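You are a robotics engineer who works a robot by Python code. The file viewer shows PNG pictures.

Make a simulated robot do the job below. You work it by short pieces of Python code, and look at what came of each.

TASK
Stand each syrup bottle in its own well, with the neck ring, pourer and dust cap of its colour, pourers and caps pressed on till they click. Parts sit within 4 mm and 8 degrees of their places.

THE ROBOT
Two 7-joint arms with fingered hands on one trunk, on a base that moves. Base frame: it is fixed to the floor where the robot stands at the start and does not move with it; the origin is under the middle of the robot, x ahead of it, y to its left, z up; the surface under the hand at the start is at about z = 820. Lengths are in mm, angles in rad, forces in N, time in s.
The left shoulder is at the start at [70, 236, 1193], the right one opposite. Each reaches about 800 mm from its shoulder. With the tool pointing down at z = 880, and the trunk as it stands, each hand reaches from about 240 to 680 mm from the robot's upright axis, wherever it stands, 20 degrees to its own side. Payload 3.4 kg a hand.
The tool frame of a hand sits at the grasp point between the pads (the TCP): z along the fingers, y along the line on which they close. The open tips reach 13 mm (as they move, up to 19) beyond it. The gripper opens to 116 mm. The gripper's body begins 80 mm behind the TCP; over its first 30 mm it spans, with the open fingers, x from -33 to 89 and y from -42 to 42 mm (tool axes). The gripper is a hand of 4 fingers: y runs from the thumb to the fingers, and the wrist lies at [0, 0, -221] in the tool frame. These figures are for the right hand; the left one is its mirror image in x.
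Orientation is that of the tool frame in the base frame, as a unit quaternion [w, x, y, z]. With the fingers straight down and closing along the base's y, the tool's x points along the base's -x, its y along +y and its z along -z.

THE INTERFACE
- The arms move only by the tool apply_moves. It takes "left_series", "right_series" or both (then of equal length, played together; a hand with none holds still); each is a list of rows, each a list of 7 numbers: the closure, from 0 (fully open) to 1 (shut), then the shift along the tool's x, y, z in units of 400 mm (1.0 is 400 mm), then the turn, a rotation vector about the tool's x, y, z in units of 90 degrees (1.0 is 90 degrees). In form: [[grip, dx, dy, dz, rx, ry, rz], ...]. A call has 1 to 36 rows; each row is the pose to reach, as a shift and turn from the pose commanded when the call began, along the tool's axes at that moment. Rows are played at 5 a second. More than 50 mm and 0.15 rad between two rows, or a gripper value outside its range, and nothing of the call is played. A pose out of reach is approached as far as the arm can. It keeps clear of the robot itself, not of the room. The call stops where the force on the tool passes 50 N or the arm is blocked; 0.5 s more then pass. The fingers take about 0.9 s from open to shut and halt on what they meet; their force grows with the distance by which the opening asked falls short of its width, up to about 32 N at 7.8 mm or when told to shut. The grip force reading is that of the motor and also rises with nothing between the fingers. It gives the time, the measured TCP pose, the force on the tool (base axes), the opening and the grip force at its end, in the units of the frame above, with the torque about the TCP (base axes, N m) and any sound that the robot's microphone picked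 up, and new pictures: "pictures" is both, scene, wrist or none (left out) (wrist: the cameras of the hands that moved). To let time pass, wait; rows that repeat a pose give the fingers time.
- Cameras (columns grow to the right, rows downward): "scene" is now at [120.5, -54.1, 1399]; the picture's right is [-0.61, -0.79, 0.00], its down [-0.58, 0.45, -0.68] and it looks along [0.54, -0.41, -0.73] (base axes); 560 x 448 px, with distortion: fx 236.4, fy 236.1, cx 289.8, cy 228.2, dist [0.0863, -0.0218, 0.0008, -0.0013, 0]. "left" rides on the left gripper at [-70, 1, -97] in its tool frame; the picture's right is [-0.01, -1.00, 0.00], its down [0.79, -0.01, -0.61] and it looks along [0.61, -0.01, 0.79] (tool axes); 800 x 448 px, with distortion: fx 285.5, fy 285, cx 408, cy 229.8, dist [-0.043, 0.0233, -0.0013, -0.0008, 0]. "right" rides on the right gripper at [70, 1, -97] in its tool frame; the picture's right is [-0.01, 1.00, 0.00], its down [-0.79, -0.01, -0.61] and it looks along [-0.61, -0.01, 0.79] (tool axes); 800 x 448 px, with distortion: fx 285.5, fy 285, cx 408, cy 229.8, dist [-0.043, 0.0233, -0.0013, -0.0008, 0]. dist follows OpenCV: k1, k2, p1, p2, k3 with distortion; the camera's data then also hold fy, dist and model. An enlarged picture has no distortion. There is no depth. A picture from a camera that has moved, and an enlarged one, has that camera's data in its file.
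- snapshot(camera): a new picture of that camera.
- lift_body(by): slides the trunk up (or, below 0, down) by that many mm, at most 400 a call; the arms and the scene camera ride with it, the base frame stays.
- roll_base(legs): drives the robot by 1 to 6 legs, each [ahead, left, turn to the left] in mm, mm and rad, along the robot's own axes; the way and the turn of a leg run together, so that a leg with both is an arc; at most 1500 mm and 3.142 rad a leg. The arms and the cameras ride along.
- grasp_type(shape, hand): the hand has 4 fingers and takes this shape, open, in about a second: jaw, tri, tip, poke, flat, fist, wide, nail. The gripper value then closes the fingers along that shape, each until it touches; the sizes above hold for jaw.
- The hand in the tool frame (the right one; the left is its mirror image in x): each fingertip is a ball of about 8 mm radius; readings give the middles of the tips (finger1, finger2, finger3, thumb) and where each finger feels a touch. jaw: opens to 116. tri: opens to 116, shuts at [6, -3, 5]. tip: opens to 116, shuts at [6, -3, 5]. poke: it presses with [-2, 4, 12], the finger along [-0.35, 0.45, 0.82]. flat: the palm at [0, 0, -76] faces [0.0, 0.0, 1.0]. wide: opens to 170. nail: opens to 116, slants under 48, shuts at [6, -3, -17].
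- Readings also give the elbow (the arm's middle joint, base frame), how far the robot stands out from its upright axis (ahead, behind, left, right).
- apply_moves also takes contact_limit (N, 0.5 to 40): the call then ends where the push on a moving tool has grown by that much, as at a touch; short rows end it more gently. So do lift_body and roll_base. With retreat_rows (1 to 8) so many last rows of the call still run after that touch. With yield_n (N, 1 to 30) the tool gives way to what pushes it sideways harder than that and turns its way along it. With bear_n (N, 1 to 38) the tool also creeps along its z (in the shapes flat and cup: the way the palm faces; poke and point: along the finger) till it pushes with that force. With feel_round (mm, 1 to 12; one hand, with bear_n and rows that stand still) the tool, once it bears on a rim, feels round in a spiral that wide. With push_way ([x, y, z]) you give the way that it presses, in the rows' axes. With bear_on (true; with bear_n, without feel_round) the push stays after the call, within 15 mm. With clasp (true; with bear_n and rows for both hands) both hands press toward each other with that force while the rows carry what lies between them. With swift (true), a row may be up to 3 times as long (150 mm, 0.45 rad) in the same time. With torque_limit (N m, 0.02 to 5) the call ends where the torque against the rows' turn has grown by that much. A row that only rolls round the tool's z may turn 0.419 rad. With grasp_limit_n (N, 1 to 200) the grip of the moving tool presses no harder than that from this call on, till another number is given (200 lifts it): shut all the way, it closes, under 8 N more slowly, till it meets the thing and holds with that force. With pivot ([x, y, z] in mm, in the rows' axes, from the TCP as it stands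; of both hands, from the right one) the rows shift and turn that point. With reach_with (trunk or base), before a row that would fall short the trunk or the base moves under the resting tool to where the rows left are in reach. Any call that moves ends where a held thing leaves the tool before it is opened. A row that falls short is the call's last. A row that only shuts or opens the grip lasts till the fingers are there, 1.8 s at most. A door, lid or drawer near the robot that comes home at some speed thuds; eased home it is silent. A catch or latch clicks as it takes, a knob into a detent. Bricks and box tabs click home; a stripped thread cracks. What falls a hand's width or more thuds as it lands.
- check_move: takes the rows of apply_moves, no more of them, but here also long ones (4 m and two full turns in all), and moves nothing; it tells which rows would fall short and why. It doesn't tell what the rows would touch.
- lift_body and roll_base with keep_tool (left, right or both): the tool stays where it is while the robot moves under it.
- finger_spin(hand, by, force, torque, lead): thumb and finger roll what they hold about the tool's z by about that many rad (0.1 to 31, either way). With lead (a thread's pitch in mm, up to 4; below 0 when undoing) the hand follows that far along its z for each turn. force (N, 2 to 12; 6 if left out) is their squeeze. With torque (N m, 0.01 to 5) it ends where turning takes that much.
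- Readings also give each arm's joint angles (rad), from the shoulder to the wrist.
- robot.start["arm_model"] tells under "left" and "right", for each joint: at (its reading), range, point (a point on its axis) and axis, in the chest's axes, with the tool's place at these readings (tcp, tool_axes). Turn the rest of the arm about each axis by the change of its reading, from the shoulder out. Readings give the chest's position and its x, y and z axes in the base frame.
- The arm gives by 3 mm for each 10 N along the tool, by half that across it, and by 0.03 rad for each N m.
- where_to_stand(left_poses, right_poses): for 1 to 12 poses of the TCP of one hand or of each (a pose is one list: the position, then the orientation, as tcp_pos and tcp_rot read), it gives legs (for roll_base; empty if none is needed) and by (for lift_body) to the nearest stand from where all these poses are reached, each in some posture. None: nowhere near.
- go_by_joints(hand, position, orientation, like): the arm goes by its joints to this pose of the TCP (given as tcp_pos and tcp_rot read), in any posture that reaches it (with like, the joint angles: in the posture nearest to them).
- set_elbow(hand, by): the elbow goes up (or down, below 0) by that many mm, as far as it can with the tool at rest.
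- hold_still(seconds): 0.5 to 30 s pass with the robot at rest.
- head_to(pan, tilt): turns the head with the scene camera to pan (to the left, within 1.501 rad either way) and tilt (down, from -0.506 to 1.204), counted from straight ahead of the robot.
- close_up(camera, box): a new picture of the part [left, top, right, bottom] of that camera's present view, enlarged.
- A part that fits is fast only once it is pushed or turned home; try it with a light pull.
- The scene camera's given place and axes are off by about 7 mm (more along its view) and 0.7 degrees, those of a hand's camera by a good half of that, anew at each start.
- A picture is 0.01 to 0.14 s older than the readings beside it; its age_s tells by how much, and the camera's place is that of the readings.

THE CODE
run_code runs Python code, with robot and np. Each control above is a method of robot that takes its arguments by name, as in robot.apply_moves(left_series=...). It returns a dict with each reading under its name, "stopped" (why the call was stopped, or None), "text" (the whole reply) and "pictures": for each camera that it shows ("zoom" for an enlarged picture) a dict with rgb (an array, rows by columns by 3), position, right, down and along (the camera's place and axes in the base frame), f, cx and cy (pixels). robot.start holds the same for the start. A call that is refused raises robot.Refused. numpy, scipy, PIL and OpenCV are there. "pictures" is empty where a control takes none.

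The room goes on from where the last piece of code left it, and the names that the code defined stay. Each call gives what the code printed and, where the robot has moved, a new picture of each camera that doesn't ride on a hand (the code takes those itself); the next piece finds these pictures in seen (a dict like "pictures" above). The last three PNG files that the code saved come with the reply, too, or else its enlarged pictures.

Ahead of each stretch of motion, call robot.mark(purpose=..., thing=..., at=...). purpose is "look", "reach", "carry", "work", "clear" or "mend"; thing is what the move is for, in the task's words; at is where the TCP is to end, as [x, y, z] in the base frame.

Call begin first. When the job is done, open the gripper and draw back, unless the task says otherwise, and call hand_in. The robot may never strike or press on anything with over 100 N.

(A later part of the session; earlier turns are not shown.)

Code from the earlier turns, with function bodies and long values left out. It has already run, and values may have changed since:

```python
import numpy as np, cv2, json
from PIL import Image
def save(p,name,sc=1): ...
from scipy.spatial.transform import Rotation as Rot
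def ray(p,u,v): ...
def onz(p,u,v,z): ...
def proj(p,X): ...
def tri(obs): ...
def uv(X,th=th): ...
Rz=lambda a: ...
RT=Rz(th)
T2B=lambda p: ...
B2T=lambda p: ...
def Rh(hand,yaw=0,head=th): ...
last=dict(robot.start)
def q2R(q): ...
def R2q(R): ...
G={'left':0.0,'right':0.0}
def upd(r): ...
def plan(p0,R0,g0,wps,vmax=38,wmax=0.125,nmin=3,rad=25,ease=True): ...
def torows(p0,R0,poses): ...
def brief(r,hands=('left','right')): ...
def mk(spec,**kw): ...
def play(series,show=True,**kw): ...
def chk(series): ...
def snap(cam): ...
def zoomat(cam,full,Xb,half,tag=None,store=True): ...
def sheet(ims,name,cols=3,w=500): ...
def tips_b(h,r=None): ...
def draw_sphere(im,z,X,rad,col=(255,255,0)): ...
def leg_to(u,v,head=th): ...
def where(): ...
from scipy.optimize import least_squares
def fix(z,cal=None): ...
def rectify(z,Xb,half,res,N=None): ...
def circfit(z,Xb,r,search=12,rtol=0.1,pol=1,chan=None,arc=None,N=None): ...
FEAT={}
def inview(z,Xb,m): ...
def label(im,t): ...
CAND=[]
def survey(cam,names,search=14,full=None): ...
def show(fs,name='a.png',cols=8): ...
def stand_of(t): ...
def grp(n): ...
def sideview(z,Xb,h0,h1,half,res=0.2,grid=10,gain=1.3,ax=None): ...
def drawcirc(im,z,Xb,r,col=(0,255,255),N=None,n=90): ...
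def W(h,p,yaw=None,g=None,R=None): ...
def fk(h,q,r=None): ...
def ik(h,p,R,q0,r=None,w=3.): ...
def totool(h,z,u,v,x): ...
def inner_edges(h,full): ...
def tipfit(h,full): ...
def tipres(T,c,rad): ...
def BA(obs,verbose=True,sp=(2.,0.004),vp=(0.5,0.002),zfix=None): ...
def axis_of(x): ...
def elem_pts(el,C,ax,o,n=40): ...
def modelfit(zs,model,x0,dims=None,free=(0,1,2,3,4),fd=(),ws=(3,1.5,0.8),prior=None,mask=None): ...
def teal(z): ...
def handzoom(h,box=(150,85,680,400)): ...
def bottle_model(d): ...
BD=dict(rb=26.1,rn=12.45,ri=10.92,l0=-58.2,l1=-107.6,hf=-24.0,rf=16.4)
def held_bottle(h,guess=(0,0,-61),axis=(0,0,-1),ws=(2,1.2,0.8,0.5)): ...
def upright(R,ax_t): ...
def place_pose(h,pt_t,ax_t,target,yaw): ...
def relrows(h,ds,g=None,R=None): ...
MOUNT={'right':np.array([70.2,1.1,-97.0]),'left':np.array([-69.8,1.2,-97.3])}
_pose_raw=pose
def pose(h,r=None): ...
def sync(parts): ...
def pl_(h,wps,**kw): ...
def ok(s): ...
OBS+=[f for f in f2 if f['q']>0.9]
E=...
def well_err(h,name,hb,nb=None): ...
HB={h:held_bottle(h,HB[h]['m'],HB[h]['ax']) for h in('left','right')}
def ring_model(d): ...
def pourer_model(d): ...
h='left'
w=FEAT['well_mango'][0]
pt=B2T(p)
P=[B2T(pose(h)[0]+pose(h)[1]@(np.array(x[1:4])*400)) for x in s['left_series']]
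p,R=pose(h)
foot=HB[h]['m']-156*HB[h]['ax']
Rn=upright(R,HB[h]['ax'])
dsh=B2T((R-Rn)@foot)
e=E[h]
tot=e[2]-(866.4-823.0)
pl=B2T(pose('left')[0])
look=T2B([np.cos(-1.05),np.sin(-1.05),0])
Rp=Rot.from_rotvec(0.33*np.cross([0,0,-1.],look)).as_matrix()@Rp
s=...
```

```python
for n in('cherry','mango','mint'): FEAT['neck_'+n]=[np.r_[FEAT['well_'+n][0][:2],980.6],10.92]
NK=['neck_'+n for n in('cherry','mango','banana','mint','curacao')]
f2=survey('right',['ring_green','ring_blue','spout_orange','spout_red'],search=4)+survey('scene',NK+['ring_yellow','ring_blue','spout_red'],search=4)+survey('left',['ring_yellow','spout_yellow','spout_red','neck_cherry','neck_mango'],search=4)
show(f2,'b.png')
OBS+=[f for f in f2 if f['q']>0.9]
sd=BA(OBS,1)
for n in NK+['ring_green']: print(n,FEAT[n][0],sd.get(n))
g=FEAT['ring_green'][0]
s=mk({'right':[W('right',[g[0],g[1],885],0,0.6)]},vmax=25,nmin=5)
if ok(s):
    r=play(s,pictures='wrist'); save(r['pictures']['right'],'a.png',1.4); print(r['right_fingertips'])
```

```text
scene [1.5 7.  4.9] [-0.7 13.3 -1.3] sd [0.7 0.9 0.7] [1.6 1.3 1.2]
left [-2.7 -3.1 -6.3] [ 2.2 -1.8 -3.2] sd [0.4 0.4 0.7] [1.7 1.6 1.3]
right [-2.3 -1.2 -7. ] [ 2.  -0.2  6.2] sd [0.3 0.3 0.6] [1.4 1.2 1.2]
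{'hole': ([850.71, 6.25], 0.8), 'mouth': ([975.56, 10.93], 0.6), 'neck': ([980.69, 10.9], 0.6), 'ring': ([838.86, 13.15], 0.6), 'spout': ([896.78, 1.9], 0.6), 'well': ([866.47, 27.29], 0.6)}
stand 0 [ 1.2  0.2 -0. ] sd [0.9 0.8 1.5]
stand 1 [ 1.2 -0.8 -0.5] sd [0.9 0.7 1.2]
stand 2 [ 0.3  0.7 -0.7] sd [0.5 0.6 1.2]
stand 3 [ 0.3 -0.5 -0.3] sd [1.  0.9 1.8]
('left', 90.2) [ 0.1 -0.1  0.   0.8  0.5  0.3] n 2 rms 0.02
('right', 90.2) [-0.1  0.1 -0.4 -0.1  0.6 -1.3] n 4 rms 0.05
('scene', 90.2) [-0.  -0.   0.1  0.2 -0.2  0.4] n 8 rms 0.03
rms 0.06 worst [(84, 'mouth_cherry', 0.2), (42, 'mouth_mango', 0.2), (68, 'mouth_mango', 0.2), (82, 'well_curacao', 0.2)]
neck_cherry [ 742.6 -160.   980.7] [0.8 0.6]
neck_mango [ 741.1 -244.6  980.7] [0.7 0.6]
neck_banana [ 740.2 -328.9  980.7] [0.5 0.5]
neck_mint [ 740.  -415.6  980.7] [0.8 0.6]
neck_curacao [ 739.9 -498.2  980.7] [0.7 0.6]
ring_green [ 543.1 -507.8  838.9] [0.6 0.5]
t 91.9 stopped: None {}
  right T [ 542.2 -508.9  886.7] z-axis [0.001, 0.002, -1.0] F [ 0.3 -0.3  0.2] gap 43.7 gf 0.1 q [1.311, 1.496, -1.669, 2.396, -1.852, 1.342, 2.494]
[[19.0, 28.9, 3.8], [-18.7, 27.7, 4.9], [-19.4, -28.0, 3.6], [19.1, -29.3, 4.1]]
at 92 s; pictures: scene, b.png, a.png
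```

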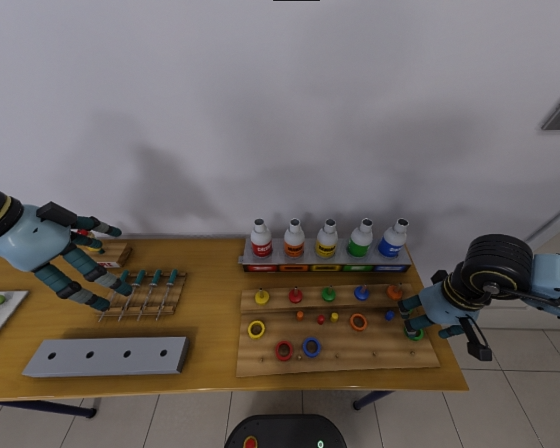

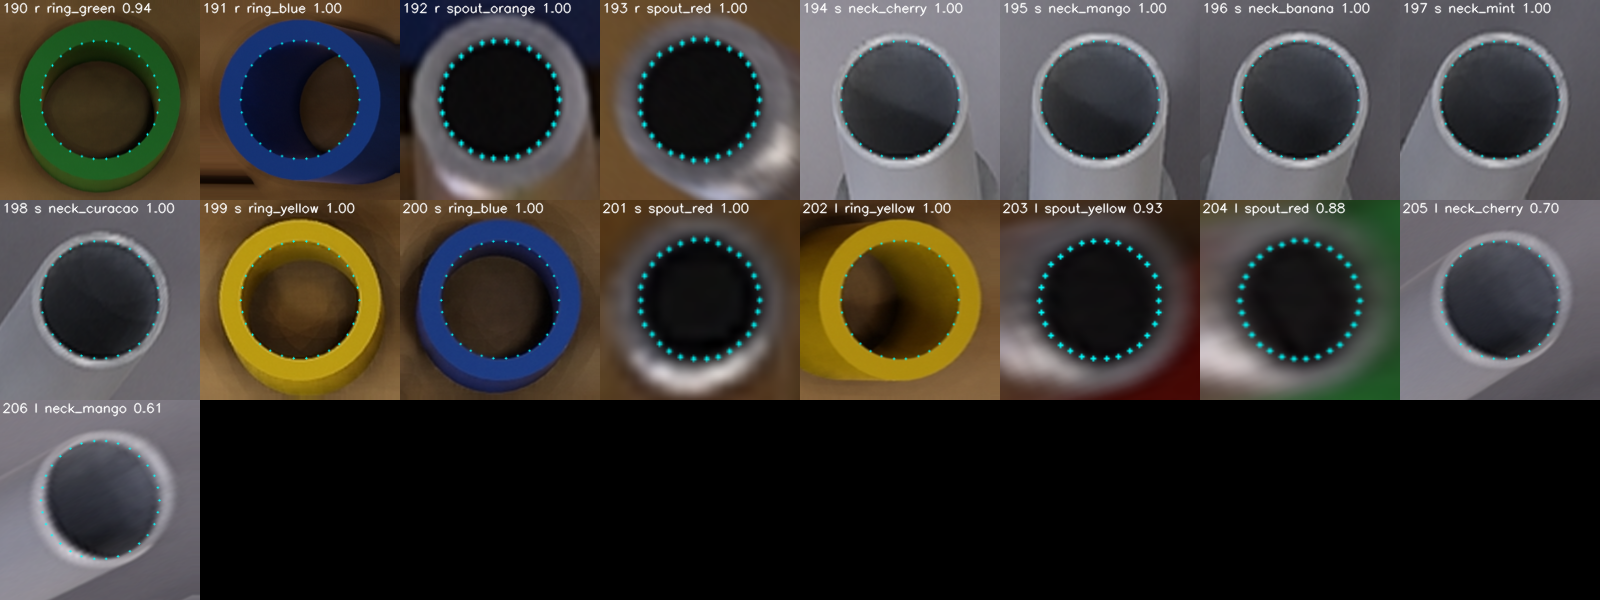

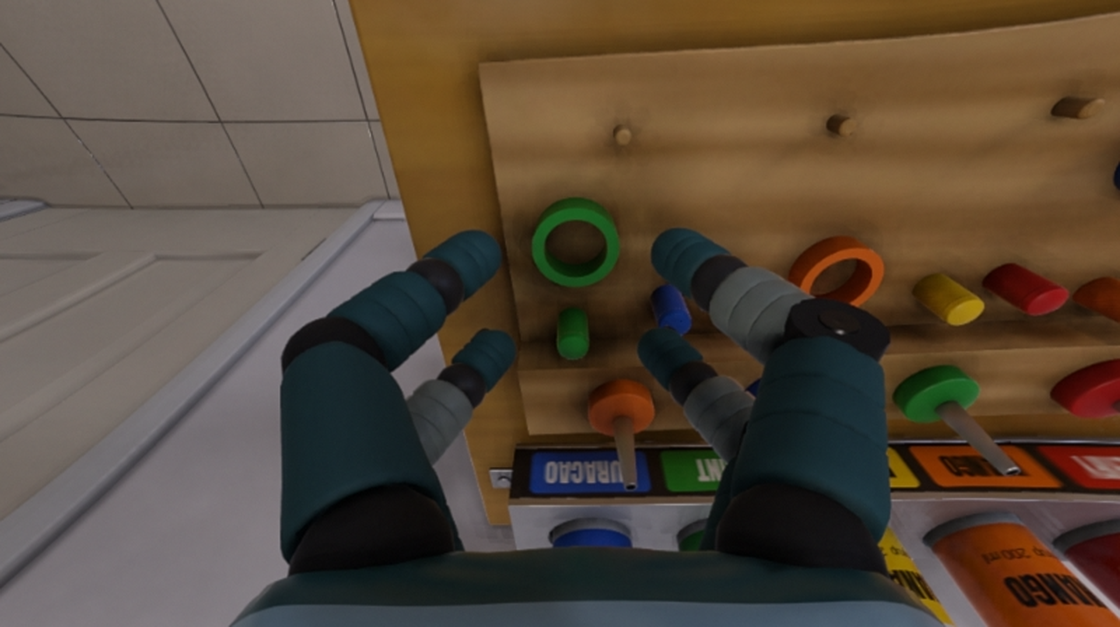

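```python
Rs=snap('right')
for nm,(u,v,x) in dict(tipN=(686,260,19),j2N=(718,281,19),knN=(835,345,19),tipNl=(468,262,19),j2Nl=(436,286,19),knNl=(330,352,19),tipF=(662,352,-19),j2F=(694,384,-19),knFace=(838,322,29)).items(): print(nm,totool('right',Rs,u/1.4,v/1.4,x))
zS=zoomat('scene',fix(snap('scene')),T2B([540,-300,830]),100,store=False); save(zS,'a.png',2.5)
zL=zoomat('left',fix(snap('left')),T2B([560,-250,840]),70,store=False); save(zL,'b.png',1.3)
```

```text
tipN [19.  32.3  2. ]
j2N [19.  38.3 -9.9]
knN [ 19.   56.  -36.9]
tipNl [ 19.  -31.8   2.5]
j2Nl [ 19.  -37.9 -10.6]
knNl [ 19.  -54.2 -37.1]
tipF [-19.   30.4   4.2]
j2F [-19.   38.  -11.6]
knFace [ 29.   50.1 -41.6]
at 92 s; pictures: a.png, b.png
```

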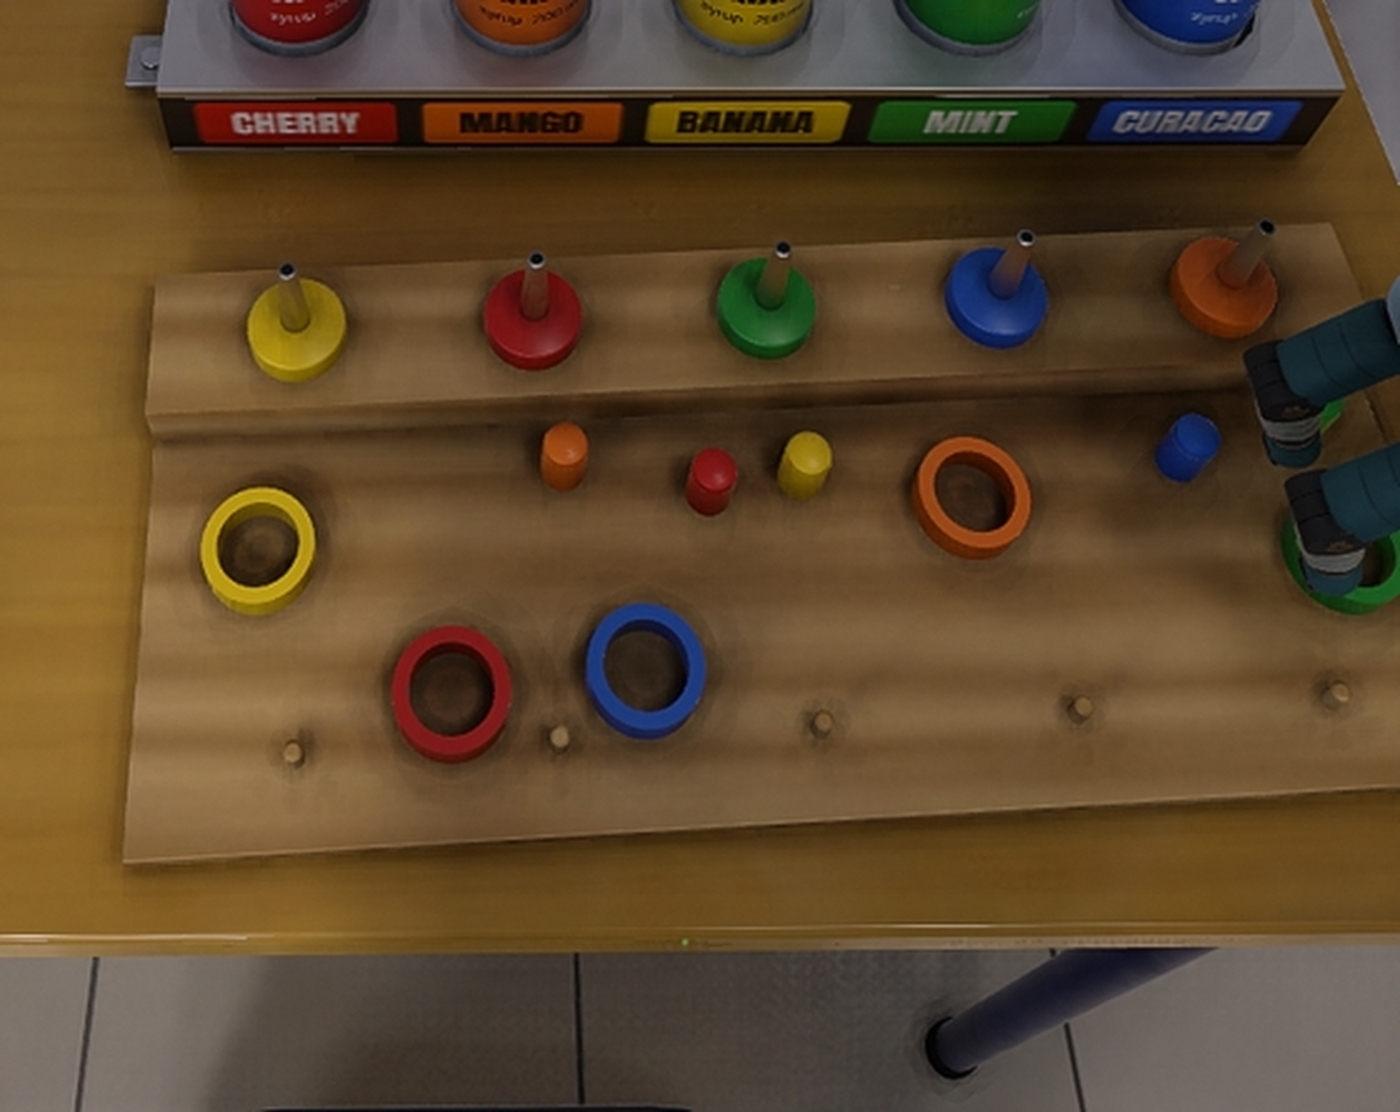

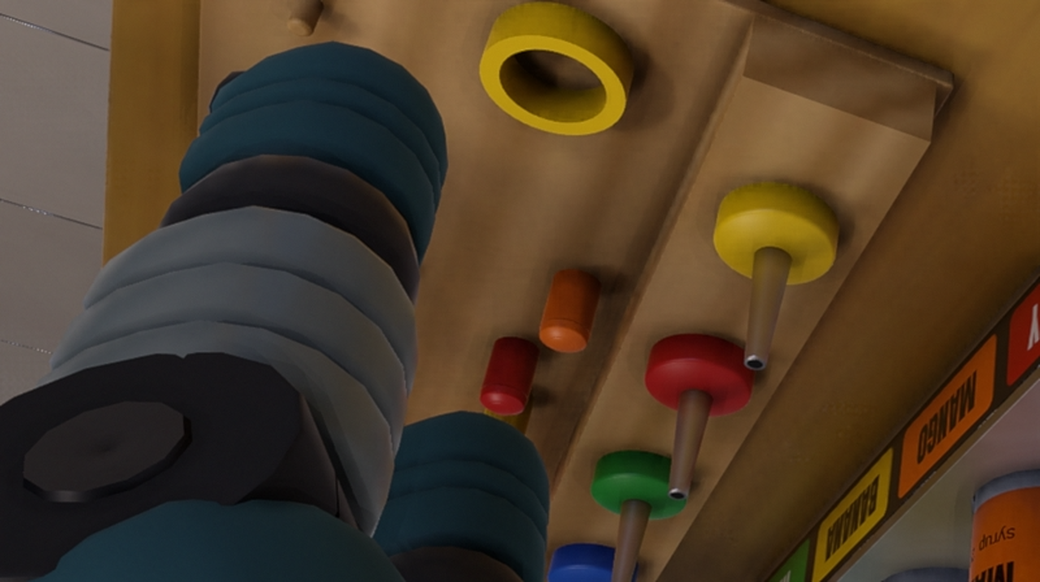

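```python
zf=fix(zS)
PEG=[B2T(onz(zf,u/2.5,v/2.5,836.5)) for u,v in[(293,752),(559,737),(822,721),(1083,706),(1339,692)]]; print(PEG)
print('peg z',B2T(tri([(zf,822/2.5,721/2.5),(fix(Rs),1093/1.4,107/1.4)])[0]),B2T(tri([(zf,1339/2.5,692/2.5),(fix(Rs),622/1.4,134/1.4)])[0]))
BAR=[B2T(onz(zf,u/2.5,v/2.5,848.6)) for u,v in[(147,414),(1230,360),(156,277),(1330,224)]]; print(BAR)
for nm,(u,v) in dict(orange=(565,441),red=(714,467),yellow=(809,451),blue=(1195,433)).items(): print(nm,B2T(onz(zf,u/2.5,v/2.5,849.8)),FEAT['cap_'+nm][0])
COL={'red':'cherry','orange':'mango','yellow':'banana','green':'mint','blue':'curacao'}
ONBOARD={k+'_'+c for k in('ring','cap','spout') for c in COL}
def finger_pts(yt):
    b=np.array([20.,-76]); t=np.array([yt,4.5]); L1,L2=50,48.5; d=np.linalg.norm(t-b); a=(L1*L1-L2*L2+d*d)/(2*d); hh=np.sqrt(L1*L1-a*a); e=(t-b)/d
    k=b+a*e+hh*np.array([e[1],-e[0]]); out=[]
    for s in np.linspace(0,1,13): out.append((*(t+(k-t)*s),8.2+2.5*s+(1.5 if s>0.9 else 0)))
    for s in np.linspace(0,1,6)[1:]: out.append((*(k+(b-k)*s),12))
    return np.array(out)
print(finger_pts(29)[12],finger_pts(44)[12],finger_pts(8)[12])
def cyl_d(P,c,r,ztop):
    dr=np.hypot(P[:,0]-c[0],P[:,1]-c[1])-r; dz=P[:,2]-ztop
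    return np.where((dr>0)&(dz>0),np.hypot(dr,dz),np.maximum(dr,dz))
def clearance(tcp,yaw,yts,skip=(),up=(0,10,25)):
    R=RT.T@Rh('right',yaw); F=np.vstack([finger_pts(y) for y in yts]); P=[];rad=[]
    for sx in(19,-19):
        for sy in(1,-1):
            for u_ in up: P.append(np.c_[np.full(len(F),sx),sy*F[:,0],F[:,1]-u_]); rad.append(F[:,2])
    P=np.array(tcp)+np.vstack(P)@R.T; rad=np.concatenate(rad); D={}
    for n in ONBOARD:
        if n in skip: continue
        c=FEAT[n][0]
        if n.startswith('ring'): D[n]=cyl_d(P,c,17.8,838.8)
        elif n.startswith('cap'): D[n]=cyl_d(P,c,7.5,850)
        else: D[n]=np.minimum(cyl_d(P,c,16.3,859),cyl_d(P,c,4.5,897))
    for i,c in enumerate(PEG): D['peg%d'%i]=cyl_d(P,c,3.3,839)
    if 'bar' not in skip:
        du=(BAR[0][0]+(BAR[1][0]-BAR[0][0])*(P[:,1]-BAR[0][1])/(BAR[1][1]-BAR[0][1]))-P[:,0]; dz=P[:,2]-848.6
        D['bar']=np.where((du>0)&(dz>0),np.hypot(du,dz),np.maximum(du,dz))
    D={k:float((v-rad).min()) for k,v in D.items()}; k=min(D,key=D.get); return D[k],k
for c in COL:
    p=FEAT['ring_'+c][0]; print(c,[(int(round(np.degrees(y))),round(clearance([p[0],p[1],839.5],y,(23.5,17,12),skip=('ring_'+c,))[0])) for y in np.radians(np.arange(-90,91,10))])
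```

```text
[array([ 487.3, -171.4,  836.5]), array([ 490.4, -250.7,  836.5]), array([ 493.9, -330.3,  836.5]), array([ 497.1, -410.3,  836.5]), array([ 500.1, -489.9,  836.5])]
peg z [ 493.5 -330.4  835.8] [ 499.9 -491.3  833.4]
[array([ 585.7, -118. ,  848.6]), array([ 600.9, -482.8,  848.6]), array([ 634.7, -115.3,  848.6]), array([ 651.6, -534.6,  848.6])]
orange [ 574.9 -255.5  849.8] [ 575.  -256.3  849.5]
red [ 565.9 -303.4  849.8] [ 566.2 -304.4  850.2]
yellow [ 570.8 -335.   849.8] [ 571.3 -336.   849.8]
blue [ 575.5 -463.1  849.8] [ 575.7 -464.1  849.8]
[ 52.4 -38.   12.2] [ 56.9 -42.3  12.2] [ 41.3 -30.8  12.2]
red [(-90, 2), (-80, -1), (-70, -4), (-60, -8), (-50, -6), (-40, -1), (-30, 0), (-20, 1), (-10, 2), (0, -4), (10, -8), (20, -7), (30, -3), (40, 0), (50, 1), (60, 4), (70, 8), (80, 5), (90, 2)]
orange [(-90, -7), (-80, -8), (-70, -9), (-60, -9), (-50, -9), (-40, -9), (-30, -7), (-20, -3), (-10, 1), (0, 3), (10, -1), (20, -2), (30, -5), (40, -8), (50, -9), (60, -9), (70, -9), (80, -9), (90, -7)]
yellow [(-90, -3), (-80, -5), (-70, -6), (-60, -6), (-50, -6), (-40, -5), (-30, -3), (-20, 1), (-10, 5), (0, 11), (10, 8), (20, 3), (30, -1), (40, -4), (50, -6), (60, -6), (70, -6), (80, -5), (90, -3)]
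green [(-90, 3), (-80, -3), (-70, -7), (-60, -9), (-50, -5), (-40, 0), (-30, 4), (-20, 0), (-10, -2), (0, 0), (10, 4), (20, 4), (30, 1), (40, -2), (50, -7), (60, -9), (70, -6), (80, 0), (90, 3)]
blue [(-90, -4), (-80, -1), (-70, 2), (-60, 5), (-50, 5), (-40, 2), (-30, 0), (-20, -3), (-10, -7), (0, -9), (10, -5), (20, -1), (30, 1), (40, 0), (50, 0), (60, -5), (70, -9), (80, -7), (90, -4)]
at 92 s; pictures: none, as the robot has not moved
```

```python
RD=dict(ro=17.85,ri=13.15,h=11.9)
def ring_model(d): return [('c',0,d['ri'],0,351),('c',0,d['ro'],0,351),('c',-d['h'],d['ro'],-60,60)]
def intool(h,f):
    """pose of a fitted part in the tool frame, by way of the camera's mount alone"""
    z=f['z']; A=np.stack([z['right'],z['down'],z['along']],1); U,_,Vt=np.linalg.svd(A); A=U@Vt
    Rm=MROT[h]@A.T
    return MOUNT[h]+Rm@(T2B(f['x'][:3])-z['position']), Rm@axis_of(f['x'])
MROT={}
for h in('left','right'):
    L_=[]
    for f in CAND:
        if f['cam']==h: z=f['z']; L_.append(_pose_raw(h,z['rd'])[1].T@np.stack([z['right'],z['down'],z['along']],1))
    U,_,Vt=np.linalg.svd(np.mean(L_,0)); MROT[h]=U@Vt
def hz(h,Xb,half): return zoomat(h,fix(snap(h)),Xb,half,store=False)
def fitpart(z,model,dims,x0,free=(0,1,2,3,4),ws=(3,1.5,0.8,0.5),prior=None,fd=(),mask=teal):
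    f=modelfit(z,model,x0,dims,free=free,ws=ws,mask=mask,prior=prior,fd=fd); f['z']=z if isinstance(z,dict) else z[0]
    if f['z']['cam']!='scene': f['t'],f['ax']=intool(f['z']['cam'],f)
    return f
def rep(n,f): print(n,'T',f['x'][:3],'tilt mrad',f['x'][3:]*1000,'| tool',f.get('t'),'ax',None if 'ax' not in f else f['ax'][:2]*1000,'inl %.2f med %.3f'%(f['inl'],f['med']))
g=FEAT['ring_green'][0]
f=fitpart(hz('right',T2B(g),48),ring_model,RD,[*g,0,0],free=(0,1,2)); rep('ring',f); print(B2T(pose('right')[0]))
s=mk({'right':[W('right',[g[0],g[1],866],0.26,0.685),W('right',[g[0],g[1],840],0.26,0.685)]},vmax=14,nmin=5,rad=8)
if ok(s):
    r=play(s); print(r['right_fingertips'],r.get('right_touch'))
    f=fitpart(hz('right',T2B(g),75),ring_model,RD,[*g,0,0],free=(0,1,2)); rep('ring',f); Image.fromarray(f['ims'][0]).save('a.png')
```

```text
ring T [ 541.8 -508.5  840.3] tilt mrad [0. 0.] | tool [-0.2  0.1 46.5] ax [-2.2  3.6] inl 1.00 med 0.018
[ 541.8 -509.   886.7]
t 93.6 stopped: None {}
  right T [ 543.7 -507.9  840.7] z-axis [-0.009, 0.0, -1.0] F [-0.4 -0.1 -0.1] gap 36.8 gf 0.1 q [1.215, 1.421, -1.724, 2.311, -1.962, 1.244, 2.265]
[[19.0, 26.9, 4.1], [-19.1, 26.1, 4.3], [-19.2, -26.0, 3.7], [18.9, -26.3, 5.1]] None
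ring T [ 541.4 -509.7  839.3] tilt mrad [0. 0.] | tool [ 1.9 -1.7  0.8] ax [5.2 4.6] inl 0.99 med 0.019
at 94 s; pictures: scene, a.png
```

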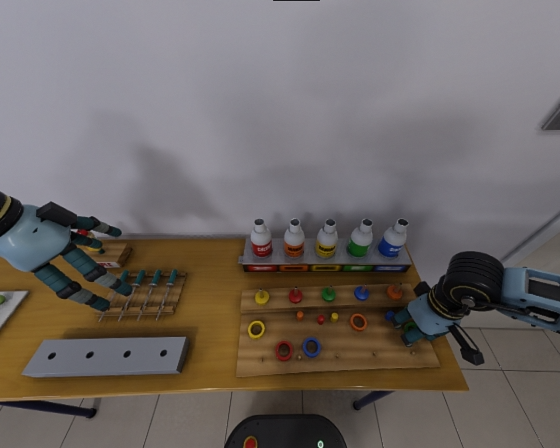

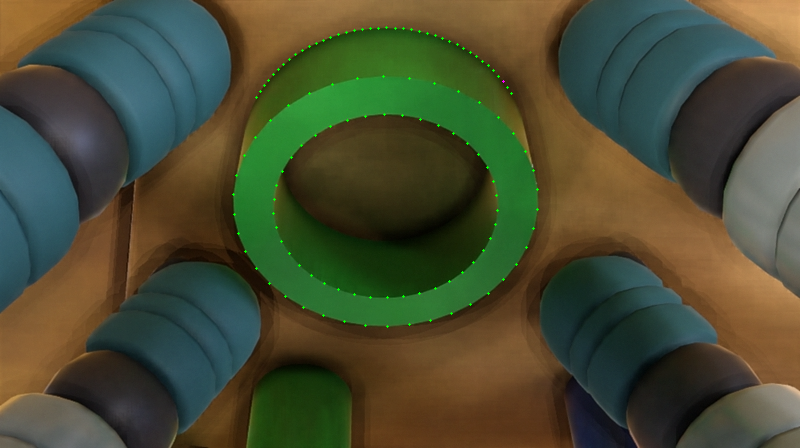

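```python
t=f['t']; d=[t[0]/400*0.9,t[1]/400*0.9,0]
r=play({'right_series':[[0.73,*d,0,0,0],[1,*d,0,0,0]]},grasp_limit_n=10); print(r['right_fingertips'],r.get('right_touch'))
p,R=pose('right')
f=fitpart(hz('right',p,75),ring_model,RD,[*B2T(p+R@[0,0,0.8]),0,0]); rep('ring',f); Image.fromarray(f['ims'][0]).save('a.png')
```

```text
t 95.5 stopped: None {}
  right T [ 542.  -507.8  839.9] z-axis [-0.005, 0.002, -1.0] F [-0.7  1.2  0. ] gap 14.3 gf 10.2 q [1.211, 1.428, -1.726, 2.314, -1.965, 1.239, 2.262]
[[19.5, 10.1, 3.0], [-19.4, 11.4, 2.2], [-19.3, -10.6, 3.1], [19.0, -11.5, 3.3]] [[15.1, 10.6, 7.1], [-15.9, 8.7, 3.0], [-14.9, -11.8, 6.0], [16.3, -8.8, 3.1]]
ring T [ 540.2 -510.5  841.6] tilt mrad [ 3.4 -1.4] | tool [ 1.9 -0.6 -0.8] ax [0.8 2.3] inl 1.00 med 0.023
at 96 s; pictures: scene, a.png
```

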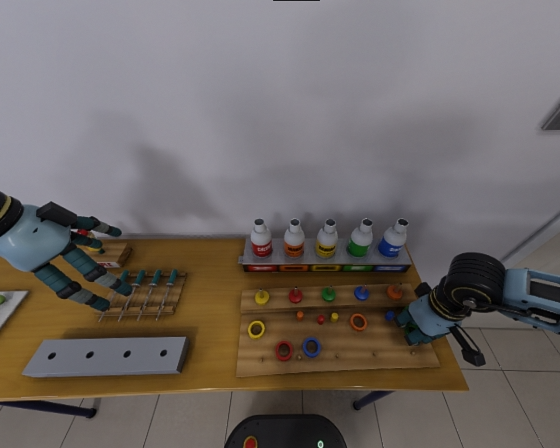

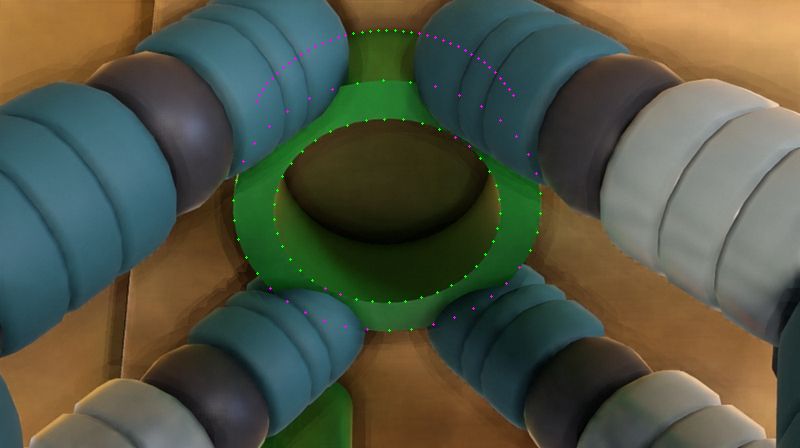

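```python
z=f['z']; im=np.clip(z['rgb']*1.3,0,255).astype(np.uint8); A=np.stack([z['right'],z['down'],z['along']],1); Rm=MROT['right']@A.T
def tool2cam(z,t):
    A=np.stack([z['right'],z['down'],z['along']],1); return z['position']+(MROT[z['cam']]@A.T).T@(np.array(t,float)-MOUNT[z['cam']])
for t in last['right_fingertips']: draw_sphere(im,fix(z),tool2cam(z,t),7.8)
for t in last['right_touch']:
    u,v=proj(fix(z),tool2cam(z,t))[0]; cv2.circle(im,(int(u),int(v)),4,(255,0,0),-1)
Image.fromarray(im).save('a.png')
z2_=hz('scene',pose('right')[0],47); save(z2_,'b.png',1.5)
print(last['text'])
```

```text
t: 95.5
left_tcp_pos: [532.1, -264.3, 1042.6]
left_tcp_rot: [-0.119, -0.678, 0.717, -0.116]
left_force: [-0.2, 0.1, 0.4]
left_ft_torque: [-0.03, -0.01, -0.02]
left_finger_gap: 114.7
left_finger_force: 0.0
left_shape: jaw
left_fingertips: [[-18.4, 66.3, 3.9], [19.1, 65.9, 5.6], [19.0, -65.1, 5.0], [-18.9, -65.4, 3.7]]
left_joint angles: [1.557, 1.698, -1.354, 2.325, -1.304, 1.407, 1.166]
left_elbow: [404.8, 80.8, 1208.1]
right_tcp_pos: [175.1, -721.8, 839.9]
right_tcp_rot: [-0.002, 0.16, 0.987, 0.002]
right_force: [0.1, 1.4, 0.0]
right_ft_torque: [-0.01, 0.02, -0.01]
right_finger_gap: 14.3
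right_finger_force: 10.2
right_shape: tri
right_fingertips: [[19.5, 10.1, 3.0], [-19.4, 11.4, 2.2], [-19.3, -10.6, 3.1], [19.0, -11.5, 3.3]]
right_touch: [[15.1, 10.6, 7.1], [-15.9, 8.7, 3.0], [-14.9, -11.8, 6.0], [16.3, -8.8, 3.1]]
right_joint angles: [1.211, 1.428, -1.726, 2.314, -1.965, 1.239, 2.262]
right_elbow: [-97.3, -799.6, 1168.7]
right joints allow a turn about the tool's z of: [0.698, -5.236]
trunk travel left (down, up): [-705.0, 235.0]
robot x, y, heading: [71.2, -309.3, -0.59]
stands out: [440.0, 263.0, 576.0, 568.0]
chest position: [71.7, -310.1, 1199.0]
chest axes: [[0.8333, -0.5528, -0.0014], [0.5528, 0.8333, -0.0002], [0.0012, -0.0006, 1.0]]
head pan, tilt: [0.0, 0.852]
at 96 s; pictures: a.png, b.png
```

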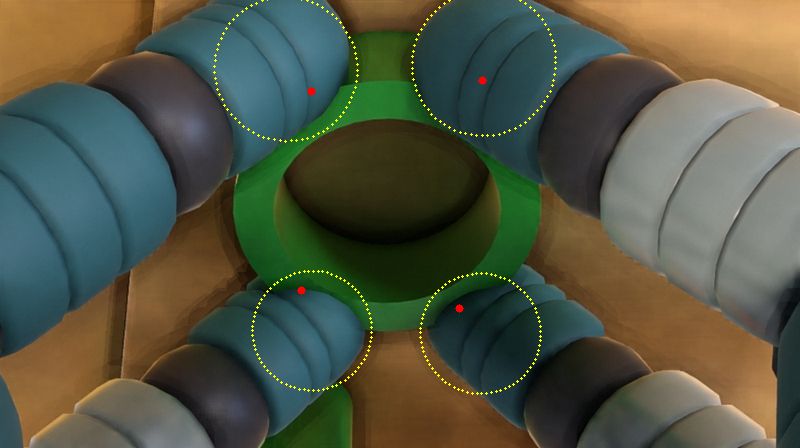

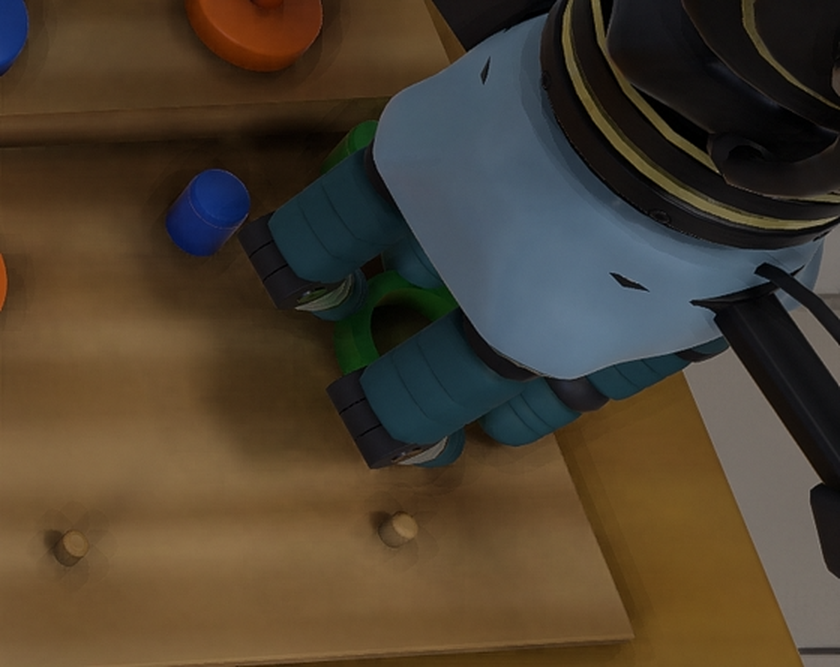

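```python
HP=dict(t=f['t'].copy(),ax=f['ax'].copy())
def neck_model(d): return [('c',0,BD['rn'],0,351),('l',-2,BD['rn'],-20,BD['rn']),('c',BD['hf'],BD['rf'],-100,100)]
def carry(to,pt,ax,yaw,hover,zclear,zlift,vmax=36,purpose='carry',thing='',at=None,go=True):
    h='right'; p0=B2T(pose(h)[0]); p,R=place_pose(h,pt,ax,np.array(to)+[0,0,hover],yaw); pT=B2T(p)
    zt=max(zclear,pT[2]+12); d=pT[:2]-p0[:2]; fr=np.clip((672-p0[0])/max(d[0],1),0.3,0.8); mid=p0[:2]+d*fr
    y0=Rot.from_matrix(pose(h)[1]); rv=(Rot.from_matrix(R)*y0.inv()).as_rotvec(); Rm=(Rot.from_rotvec(rv*0.75)*y0).as_matrix()
    s=mk({h:[W(h,[p0[0],p0[1],zlift]),W(h,[*mid,zt],R=Rm),W(h,[pT[0],pT[1],zt],R=R),(p,R,None)]},vmax=vmax,rad=14)
    if not ok(s): return None
    robot.mark(purpose=purpose,thing=thing,at=(p if at is None else T2B(at)).tolist())
    return play(s)
nk=FEAT['neck_mint'][0]
r=carry(nk,HP['t']-RD['h']*HP['ax'],HP['ax'],0.0,5,1012,880,thing='green neck ring',at=[nk[0],nk[1],968]); print(r.get('right_touch'))
p,R=pose('right'); z=hz('right',p+[0,0,-12],80)
f=fitpart(z,ring_model,RD,[*B2T(p+R@HP['t']),0,0]); rep('ring',f)
im=f['ims'][0]; drawcirc(im,z,T2B(nk),12.45,(255,255,0)); drawcirc(im,z,T2B(nk),10.9,(255,255,0)); Image.fromarray(im).save('a.png')
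zl=hz('left',T2B(nk+[0,0,5]),48); zs=hz('scene',T2B(nk+[0,0,5]),47); sheet([zl,zs],'b.png',cols=2,w=750)
```

```text
t 99.5 stopped: None {}
  right T [ 742.1 -415.2  996.7] z-axis [0.007, -0.002, -1.0] F [ 0.5 -0.6  0.4] gap 13.7 gf 9.8 q [1.583, 0.749, -1.517, 1.599, -1.566, 1.628, 2.414]
[[15.7, 9.2, 6.5], [-14.9, 9.7, 2.8], [-14.8, -11.4, 7.9], [15.2, -9.1, 3.5]]
ring T [ 741.1 -416.3  997.5] tilt mrad [ -3.5 -10.4] | tool [ 1.8 -0.8 -0.7] ax [ -0.9 -11. ] inl 0.98 med 0.042
at 100 s; pictures: scene, a.png, b.png
```

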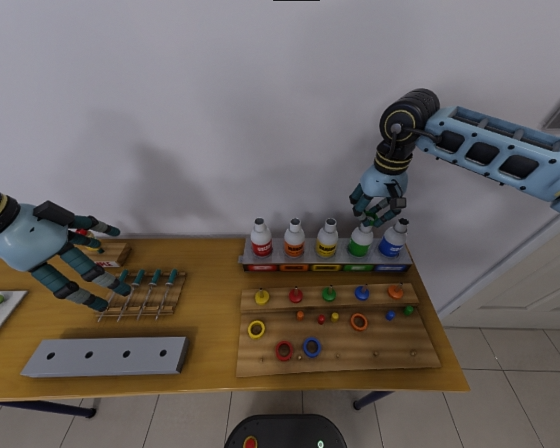

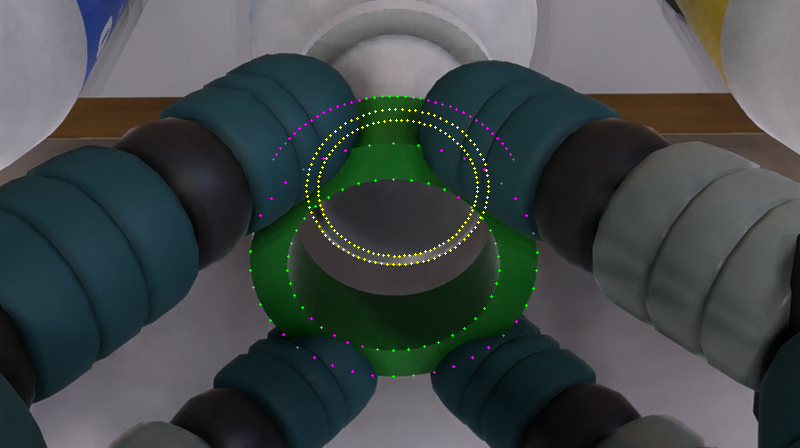

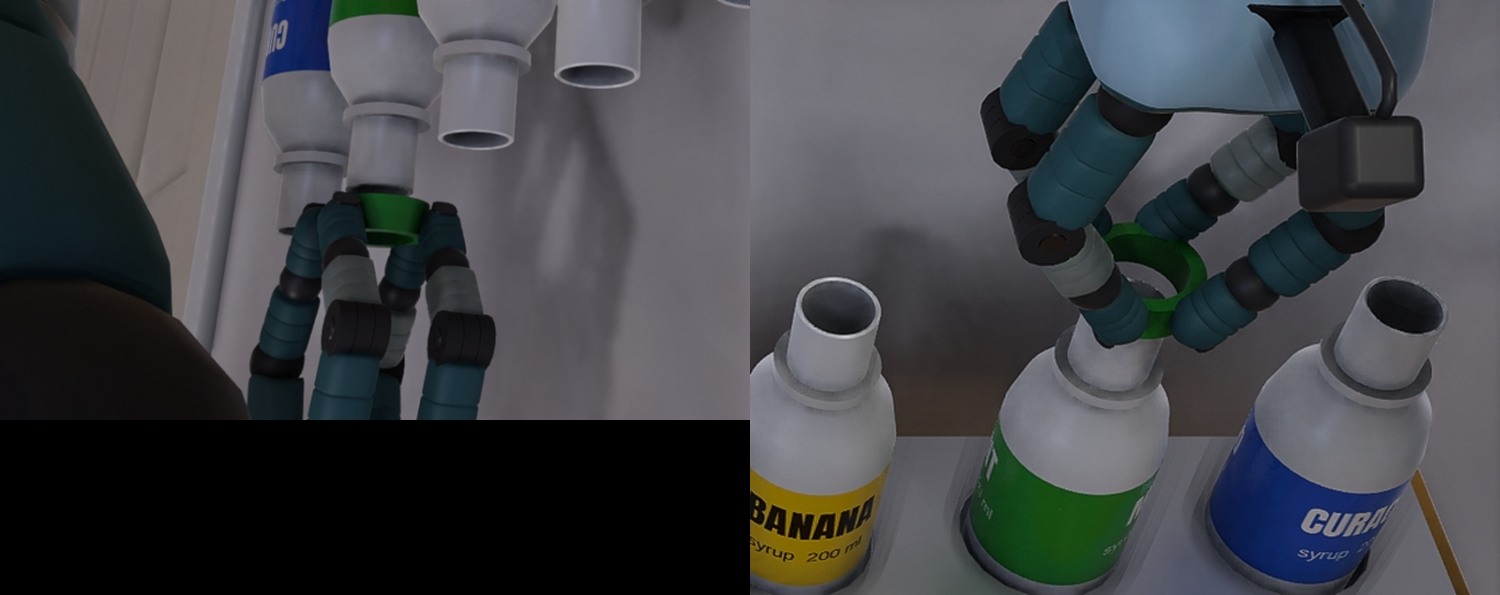

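```python
import types
def modelfit(zs,model,x0,dims=None,free=(0,1,2,3,4),fd=(),ws=(3,1.5,0.8),prior=None,mask=None,rayfix=False):
    zs=zs if isinstance(zs,list) else [zs]; zf=[fix(z) for z in zs]; x=np.array(x0,float); dims=dict(dims or {}); free=list(free); xi=x.copy()
    rdir=x[:3]-B2T(zf[0]['position']); rdir/=np.linalg.norm(rdir)
    Gs=[]
    for z in zs:
        I=np.log(z['rgb'].astype(np.float32)+15); I=cv2.GaussianBlur(I,(0,0),1.2); Gs.append((cv2.Sobel(I,cv2.CV_32F,1,0)/8,cv2.Sobel(I,cv2.CV_32F,0,1)/8))
    def pts(x,dims,k):
        m=model(dims); m=m[k] if isinstance(m,dict) else m
        o=[elem_pts(e,T2B(x[:3]),axis_of(x),zf[k]['position']) for e in m]
        return np.vstack([a for a,b in o]),np.vstack([b for a,b in o]),np.concatenate([[i]*len(a) for i,(a,b) in enumerate(o)])
    for w in ws:
        data=[]
        for k,z in enumerate(zf):
            P,Tg,ei=pts(x,dims,k); q=proj(z,P); t=proj(z,P+0.1*Tg)-q; t/=np.linalg.norm(t,axis=1)[:,None]; nn=np.c_[-t[:,1],t[:,0]]
            sc=z['f']/((P-z['position'])@z['along']); d=np.linspace(-1,1,61)[None]*np.maximum(w*sc,2.5)[:,None]
            X=(q[:,:1]+nn[:,:1]*d).astype(np.float32); Y=(q[:,1:]+nn[:,1:]*d).astype(np.float32)
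            gx=cv2.remap(Gs[k][0],X,Y,cv2.INTER_LINEAR); gy=cv2.remap(Gs[k][1],X,Y,cv2.INTER_LINEAR)
            gn=np.linalg.norm(gx*nn[:,0,None,None]+gy*nn[:,1,None,None],axis=2); gt=np.linalg.norm(gx*t[:,0,None,None]+gy*t[:,1,None,None],axis=2)
            g=(gn-gt)*np.exp(-0.5*np.linspace(-1,1,61)**2); j=g.argmax(1); H,Wd=z['rgb'].shape[:2]
            ok=(j>0)&(j<60)&(g.max(1)>0.006)&(q[:,0]>4)&(q[:,0]<Wd-4)&(q[:,1]>4)&(q[:,1]<H-4)
            ii=np.arange(len(j)); E=np.c_[X[ii,j],Y[ii,j]]
            if mask is not None: ok&=~mask(zs[k])[np.clip(E[:,1].astype(int),0,H-1),np.clip(E[:,0].astype(int),0,Wd-1)]
            data.append((E,nn,sc,ok,ei))
        def unpack(v):
            xx=x.copy(); xx[free]=v[:len(free)]; dd=dict(dims); dd.update(zip(fd,v[len(free):])); return xx,dd
        nd=sum(d[3].sum() for d in data)
        def res(v):
            xx,dd=unpack(v); out=[]
            for k,(E,nn,sc,ok,ei) in enumerate(data): out.append((np.sum((proj(zf[k],pts(xx,dd,k)[0])-E)*nn,1)/sc)[ok])
            if prior is not None: out.append(0.15*(xx-xi)/np.array(prior))
            if rayfix: out.append(np.full(30,(xx[:3]-xi[:3])@rdir))
            return np.concatenate(out)
        v0=np.r_[x[free],[dims[k] for k in fd]]
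        f=least_squares(res,v0,loss='cauchy',f_scale=max(0.12,w/6),x_scale=[1 if i<3 else .01 for i in free]+[1]*len(fd)); x,dims=unpack(f.x)
    ims=[]
    for k,(E,nn,sc,ok,ei) in enumerate(data):
        im=np.clip(zs[k]['rgb']*1.3,0,255).astype(np.uint8); q=proj(zf[k],pts(x,dims,k)[0]); e=np.abs(np.sum((q-E)*nn,1)/sc)
        for (u,v),o,ee in zip(q,ok,e):
            if abs(u)<5000 and abs(v)<5000: cv2.circle(im,(int(round(u)),int(round(v))),1,(0,255,0) if o and ee<0.3 else (255,0,255),-1)
        ims.append(im)
    fun=f.fun[:nd]; good=np.abs(fun)<0.3
    J=f.jac[:nd][good][:,:3] if free[:3]==[0,1,2] else None
    return dict(x=x,dims=dims,ims=ims,inl=float(np.mean(good)),med=float(np.median(np.abs(fun))),n=int(good.sum()),H=None if J is None else J.T@J,rdir=rdir)
def coarse(z,model,dims,x0,rng=3.0,step=0.3,mask=None):
    """best shift across the ray by edge score"""
    zf=fix(z); I=cv2.GaussianBlur(np.log(z['rgb'].astype(np.float32)+15),(0,0),1.5); gx=cv2.Sobel(I,cv2.CV_32F,1,0)/8; gy=cv2.Sobel(I,cv2.CV_32F,0,1)/8
    x0=np.array(x0,float); o=[elem_pts(e,T2B(x0[:3]),axis_of(x0),zf['position']) for e in model(dims)]; P=np.vstack([a for a,b in o]); Tg=np.vstack([b for a,b in o])
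    q=proj(zf,P); t=proj(zf,P+0.1*Tg)-q; t/=np.linalg.norm(t,axis=1)[:,None]; nn=np.c_[-t[:,1],t[:,0]]
    d=T2B(x0[:3])-zf['position']; d/=np.linalg.norm(d); e1=np.cross(d,[0,0,1.]); e1/=np.linalg.norm(e1); e2=np.cross(d,e1)
    j1=proj(zf,P+e1)-q; j2=proj(zf,P+e2)-q; a,b=[m.ravel() for m in np.meshgrid(np.arange(-rng,rng+1e-6,step),np.arange(-rng,rng+1e-6,step))]
    Q=(q[None]+a[:,None,None]*j1[None]+b[:,None,None]*j2[None]).astype(np.float32)
    GX=cv2.remap(gx,Q[...,0],Q[...,1],cv2.INTER_LINEAR); GY=cv2.remap(gy,Q[...,0],Q[...,1],cv2.INTER_LINEAR)
    s=np.linalg.norm(GX*nn[None,:,0,None]+GY*nn[None,:,1,None],axis=2)-np.linalg.norm(GX*t[None,:,0,None]+GY*t[None,:,1,None],axis=2); s=np.sqrt(np.clip(s,0,0.06))
    if mask is not None: s=s*(1-cv2.remap(mask(z).astype(np.float32),Q[...,0],Q[...,1],cv2.INTER_NEAREST))
    k=np.argmax(s.mean(1)*(1-0.004*(a*a+b*b))); x0[:3]+=B2T(a[k]*e1+b[k]*e2); return x0
def fit2(z,model,dims,x0,rng=3.0,mask=teal,free=(0,1,2),rayfix=True,prior=None):
    x=coarse(z,model,dims,x0,rng,mask=mask); f=modelfit(z,model,x,dims,free=free,ws=(0.8,0.6,0.45),mask=mask,rayfix=rayfix,prior=prior); f['z']=z
    if z['cam']!='scene': f['t'],f['ax']=intool(z['cam'],f)
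    return f
def overlay(fa,fb,Xb,half=32):
    a,b=fa['ims'][0].copy(),fb['ims'][0]; base=np.clip(fa['z']['rgb']*1.3,0,255).astype(np.uint8); m=(b!=base).any(2); gm=m&(b[...,0]==0); a[m]=b[m]; a[gm]=(255,255,0)
    zf=fix(fa['z']); u,v=proj(zf,Xb)[0]; k=int(half*zf['f']/((Xb-zf['position'])@zf['along']))
    return cv2.resize(cv2.getRectSubPix(a,(2*k,2*k),(float(u),float(v))),(520,520),interpolation=cv2.INTER_CUBIC)
def combine(pairs):
    """pairs of (part fit, target fit), one for each camera -> part minus target"""
    A=np.zeros((3,3)); b=np.zeros(3)
    for fa,fb in pairs:
        Pm=np.eye(3)-np.outer(fa['rdir'],fa['rdir']); D=np.linalg.norm(fa['x'][:3]-B2T(fa['z']['position']))
        C=np.linalg.pinv(Pm@fa['H']@Pm+1e-4*Pm)*0.6**2+np.linalg.pinv(Pm@fb['H']@Pm+1e-4*Pm)*0.6**2+Pm*(0.07+D*0.0002)**2
        Wm=np.linalg.pinv(Pm@C@Pm,rcond=1e-8); A+=Wm; b+=Wm@(fa['x'][:3]-fb['x'][:3])
    d=np.linalg.solve(A,b)
    for fa,fb in pairs:
        e=fa['x'][:3]-fb['x'][:3]-d; print('   ',fa['z']['cam'],'part-target',fa['x'][:3]-fb['x'][:3],'resid',np.round(e-fa['rdir']*(e@fa['rdir']),2).tolist(),'n',fa['n'],fb['n'],'inl %.2f %.2f'%(fa['inl'],fb['inl']))
    print('   combined',np.round(d,2).tolist(),'sd',np.round(np.sqrt(np.diag(np.linalg.inv(A))),2).tolist())
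    return d
def neck_under(cam):
    if cam=='right': return lambda d:[('c',0,BD['rn'],125,235),('c',BD['hf'],BD['rf'],-60,60),('c',BD['hf']-4,BD['rf'],-60,60),('c',BD['hf'],BD['rn'],-60,60)]
    return lambda d:[('l',-3,BD['rn'],-21,BD['rn']),('c',BD['hf'],BD['rf'],-100,100),('c',BD['hf']-4,BD['rf'],-80,80),('c',0,BD['rn'],-80,80)]
def ring_m(cam):
    if cam=='left': return lambda d:[('c',0,d['ri'],0,351),('c',0,d['ro'],0,351),('c',-d['h'],d['ro'],-80,80),('l',-1,d['ro'],-11,d['ro'])]
    return ring_model
def ring_vs_neck(zs,fr,nk):
    pairs=[];ims=[]
    for z in zs:
        fb=fit2(z,neck_under(z['cam']),{},[*nk,0,0]); fa=fit2(z,ring_m(z['cam']),RD,fr['x']); pairs.append((fa,fb)); ims.append(overlay(fa,fb,T2B(nk)))
    Image.fromarray(np.hstack(ims)).save('a.png'); return combine(pairs),pairs
d,pairs=ring_vs_neck([z,zl,zs],f,nk)
```

```text
right part-target [ 1.  -0.6 16.7] resid [0.04, -0.04, 0.03] n 57 134 inl 0.98 1.00
    left part-target [ 1.1 -0.7 16.1] resid [-0.3, -0.09, -0.07] n 48 143 inl 0.83 0.92
    scene part-target [ 1.  -0.3 16.5] resid [0.01, 0.11, -0.04] n 39 88 inl 0.78 0.83
   combined [1.37, -0.6, 16.19] sd [0.24, 0.21, 0.24]
at 100 s; pictures: a.png
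```

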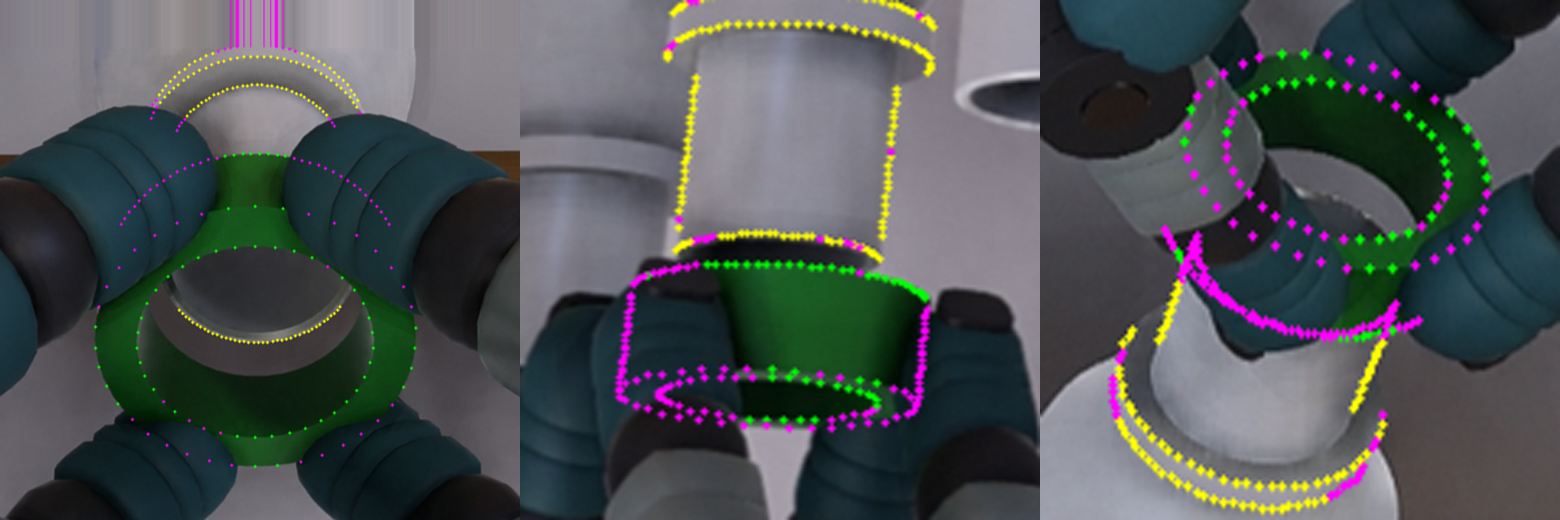

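```python
def lower(d,tilt,depth,hpart,limit,first=1.5,step=4.6,**kw):
    e=-(d[:2]-hpart*np.array(tilt)); n=max(2,int(np.ceil((depth-first)/step))+1)
    return play({'right_series':relrows('right',[[e[0],e[1],-k] for k in np.linspace(first,depth,n)])},contact_limit=limit,**kw)
r=lower(d,f['x'][3:],d[2]+12.1+1.0,RD['h'],3)
p,R=pose('right'); z=hz('right',p+[0,0,-8],80); f=fitpart(z,ring_model,RD,[*B2T(p+R@f['t']),0,0]); rep('ring',f)
zl=hz('left',T2B(nk+[0,0,-10]),48); zs=hz('scene',T2B(nk+[0,0,-10]),47); sheet([f['ims'][0],zl,zs],'b.png',cols=2,w=750)
```

```text
t 102.3 stopped: stopped in row 8 (right hand): the force on the tool changed by as much as was asked; the commanded pose now lies on the row's line, as far along as the tool got {}
  right T [ 742.1 -414.4  969. ] z-axis [0.007, -0.002, -1.0] F [0.1 1.1 2.1] gap 13.0 gf 10.2 q [1.536, 0.75, -1.539, 1.606, -1.602, 1.576, 2.417]
ring T [ 739.  -415.1  969. ] tilt mrad [-0.4  7.1] | tool [ 1.8 -0.6 -0.7] ax [-3.4  7.2] inl 0.96 med 0.049
at 102 s; pictures: scene, b.png
```

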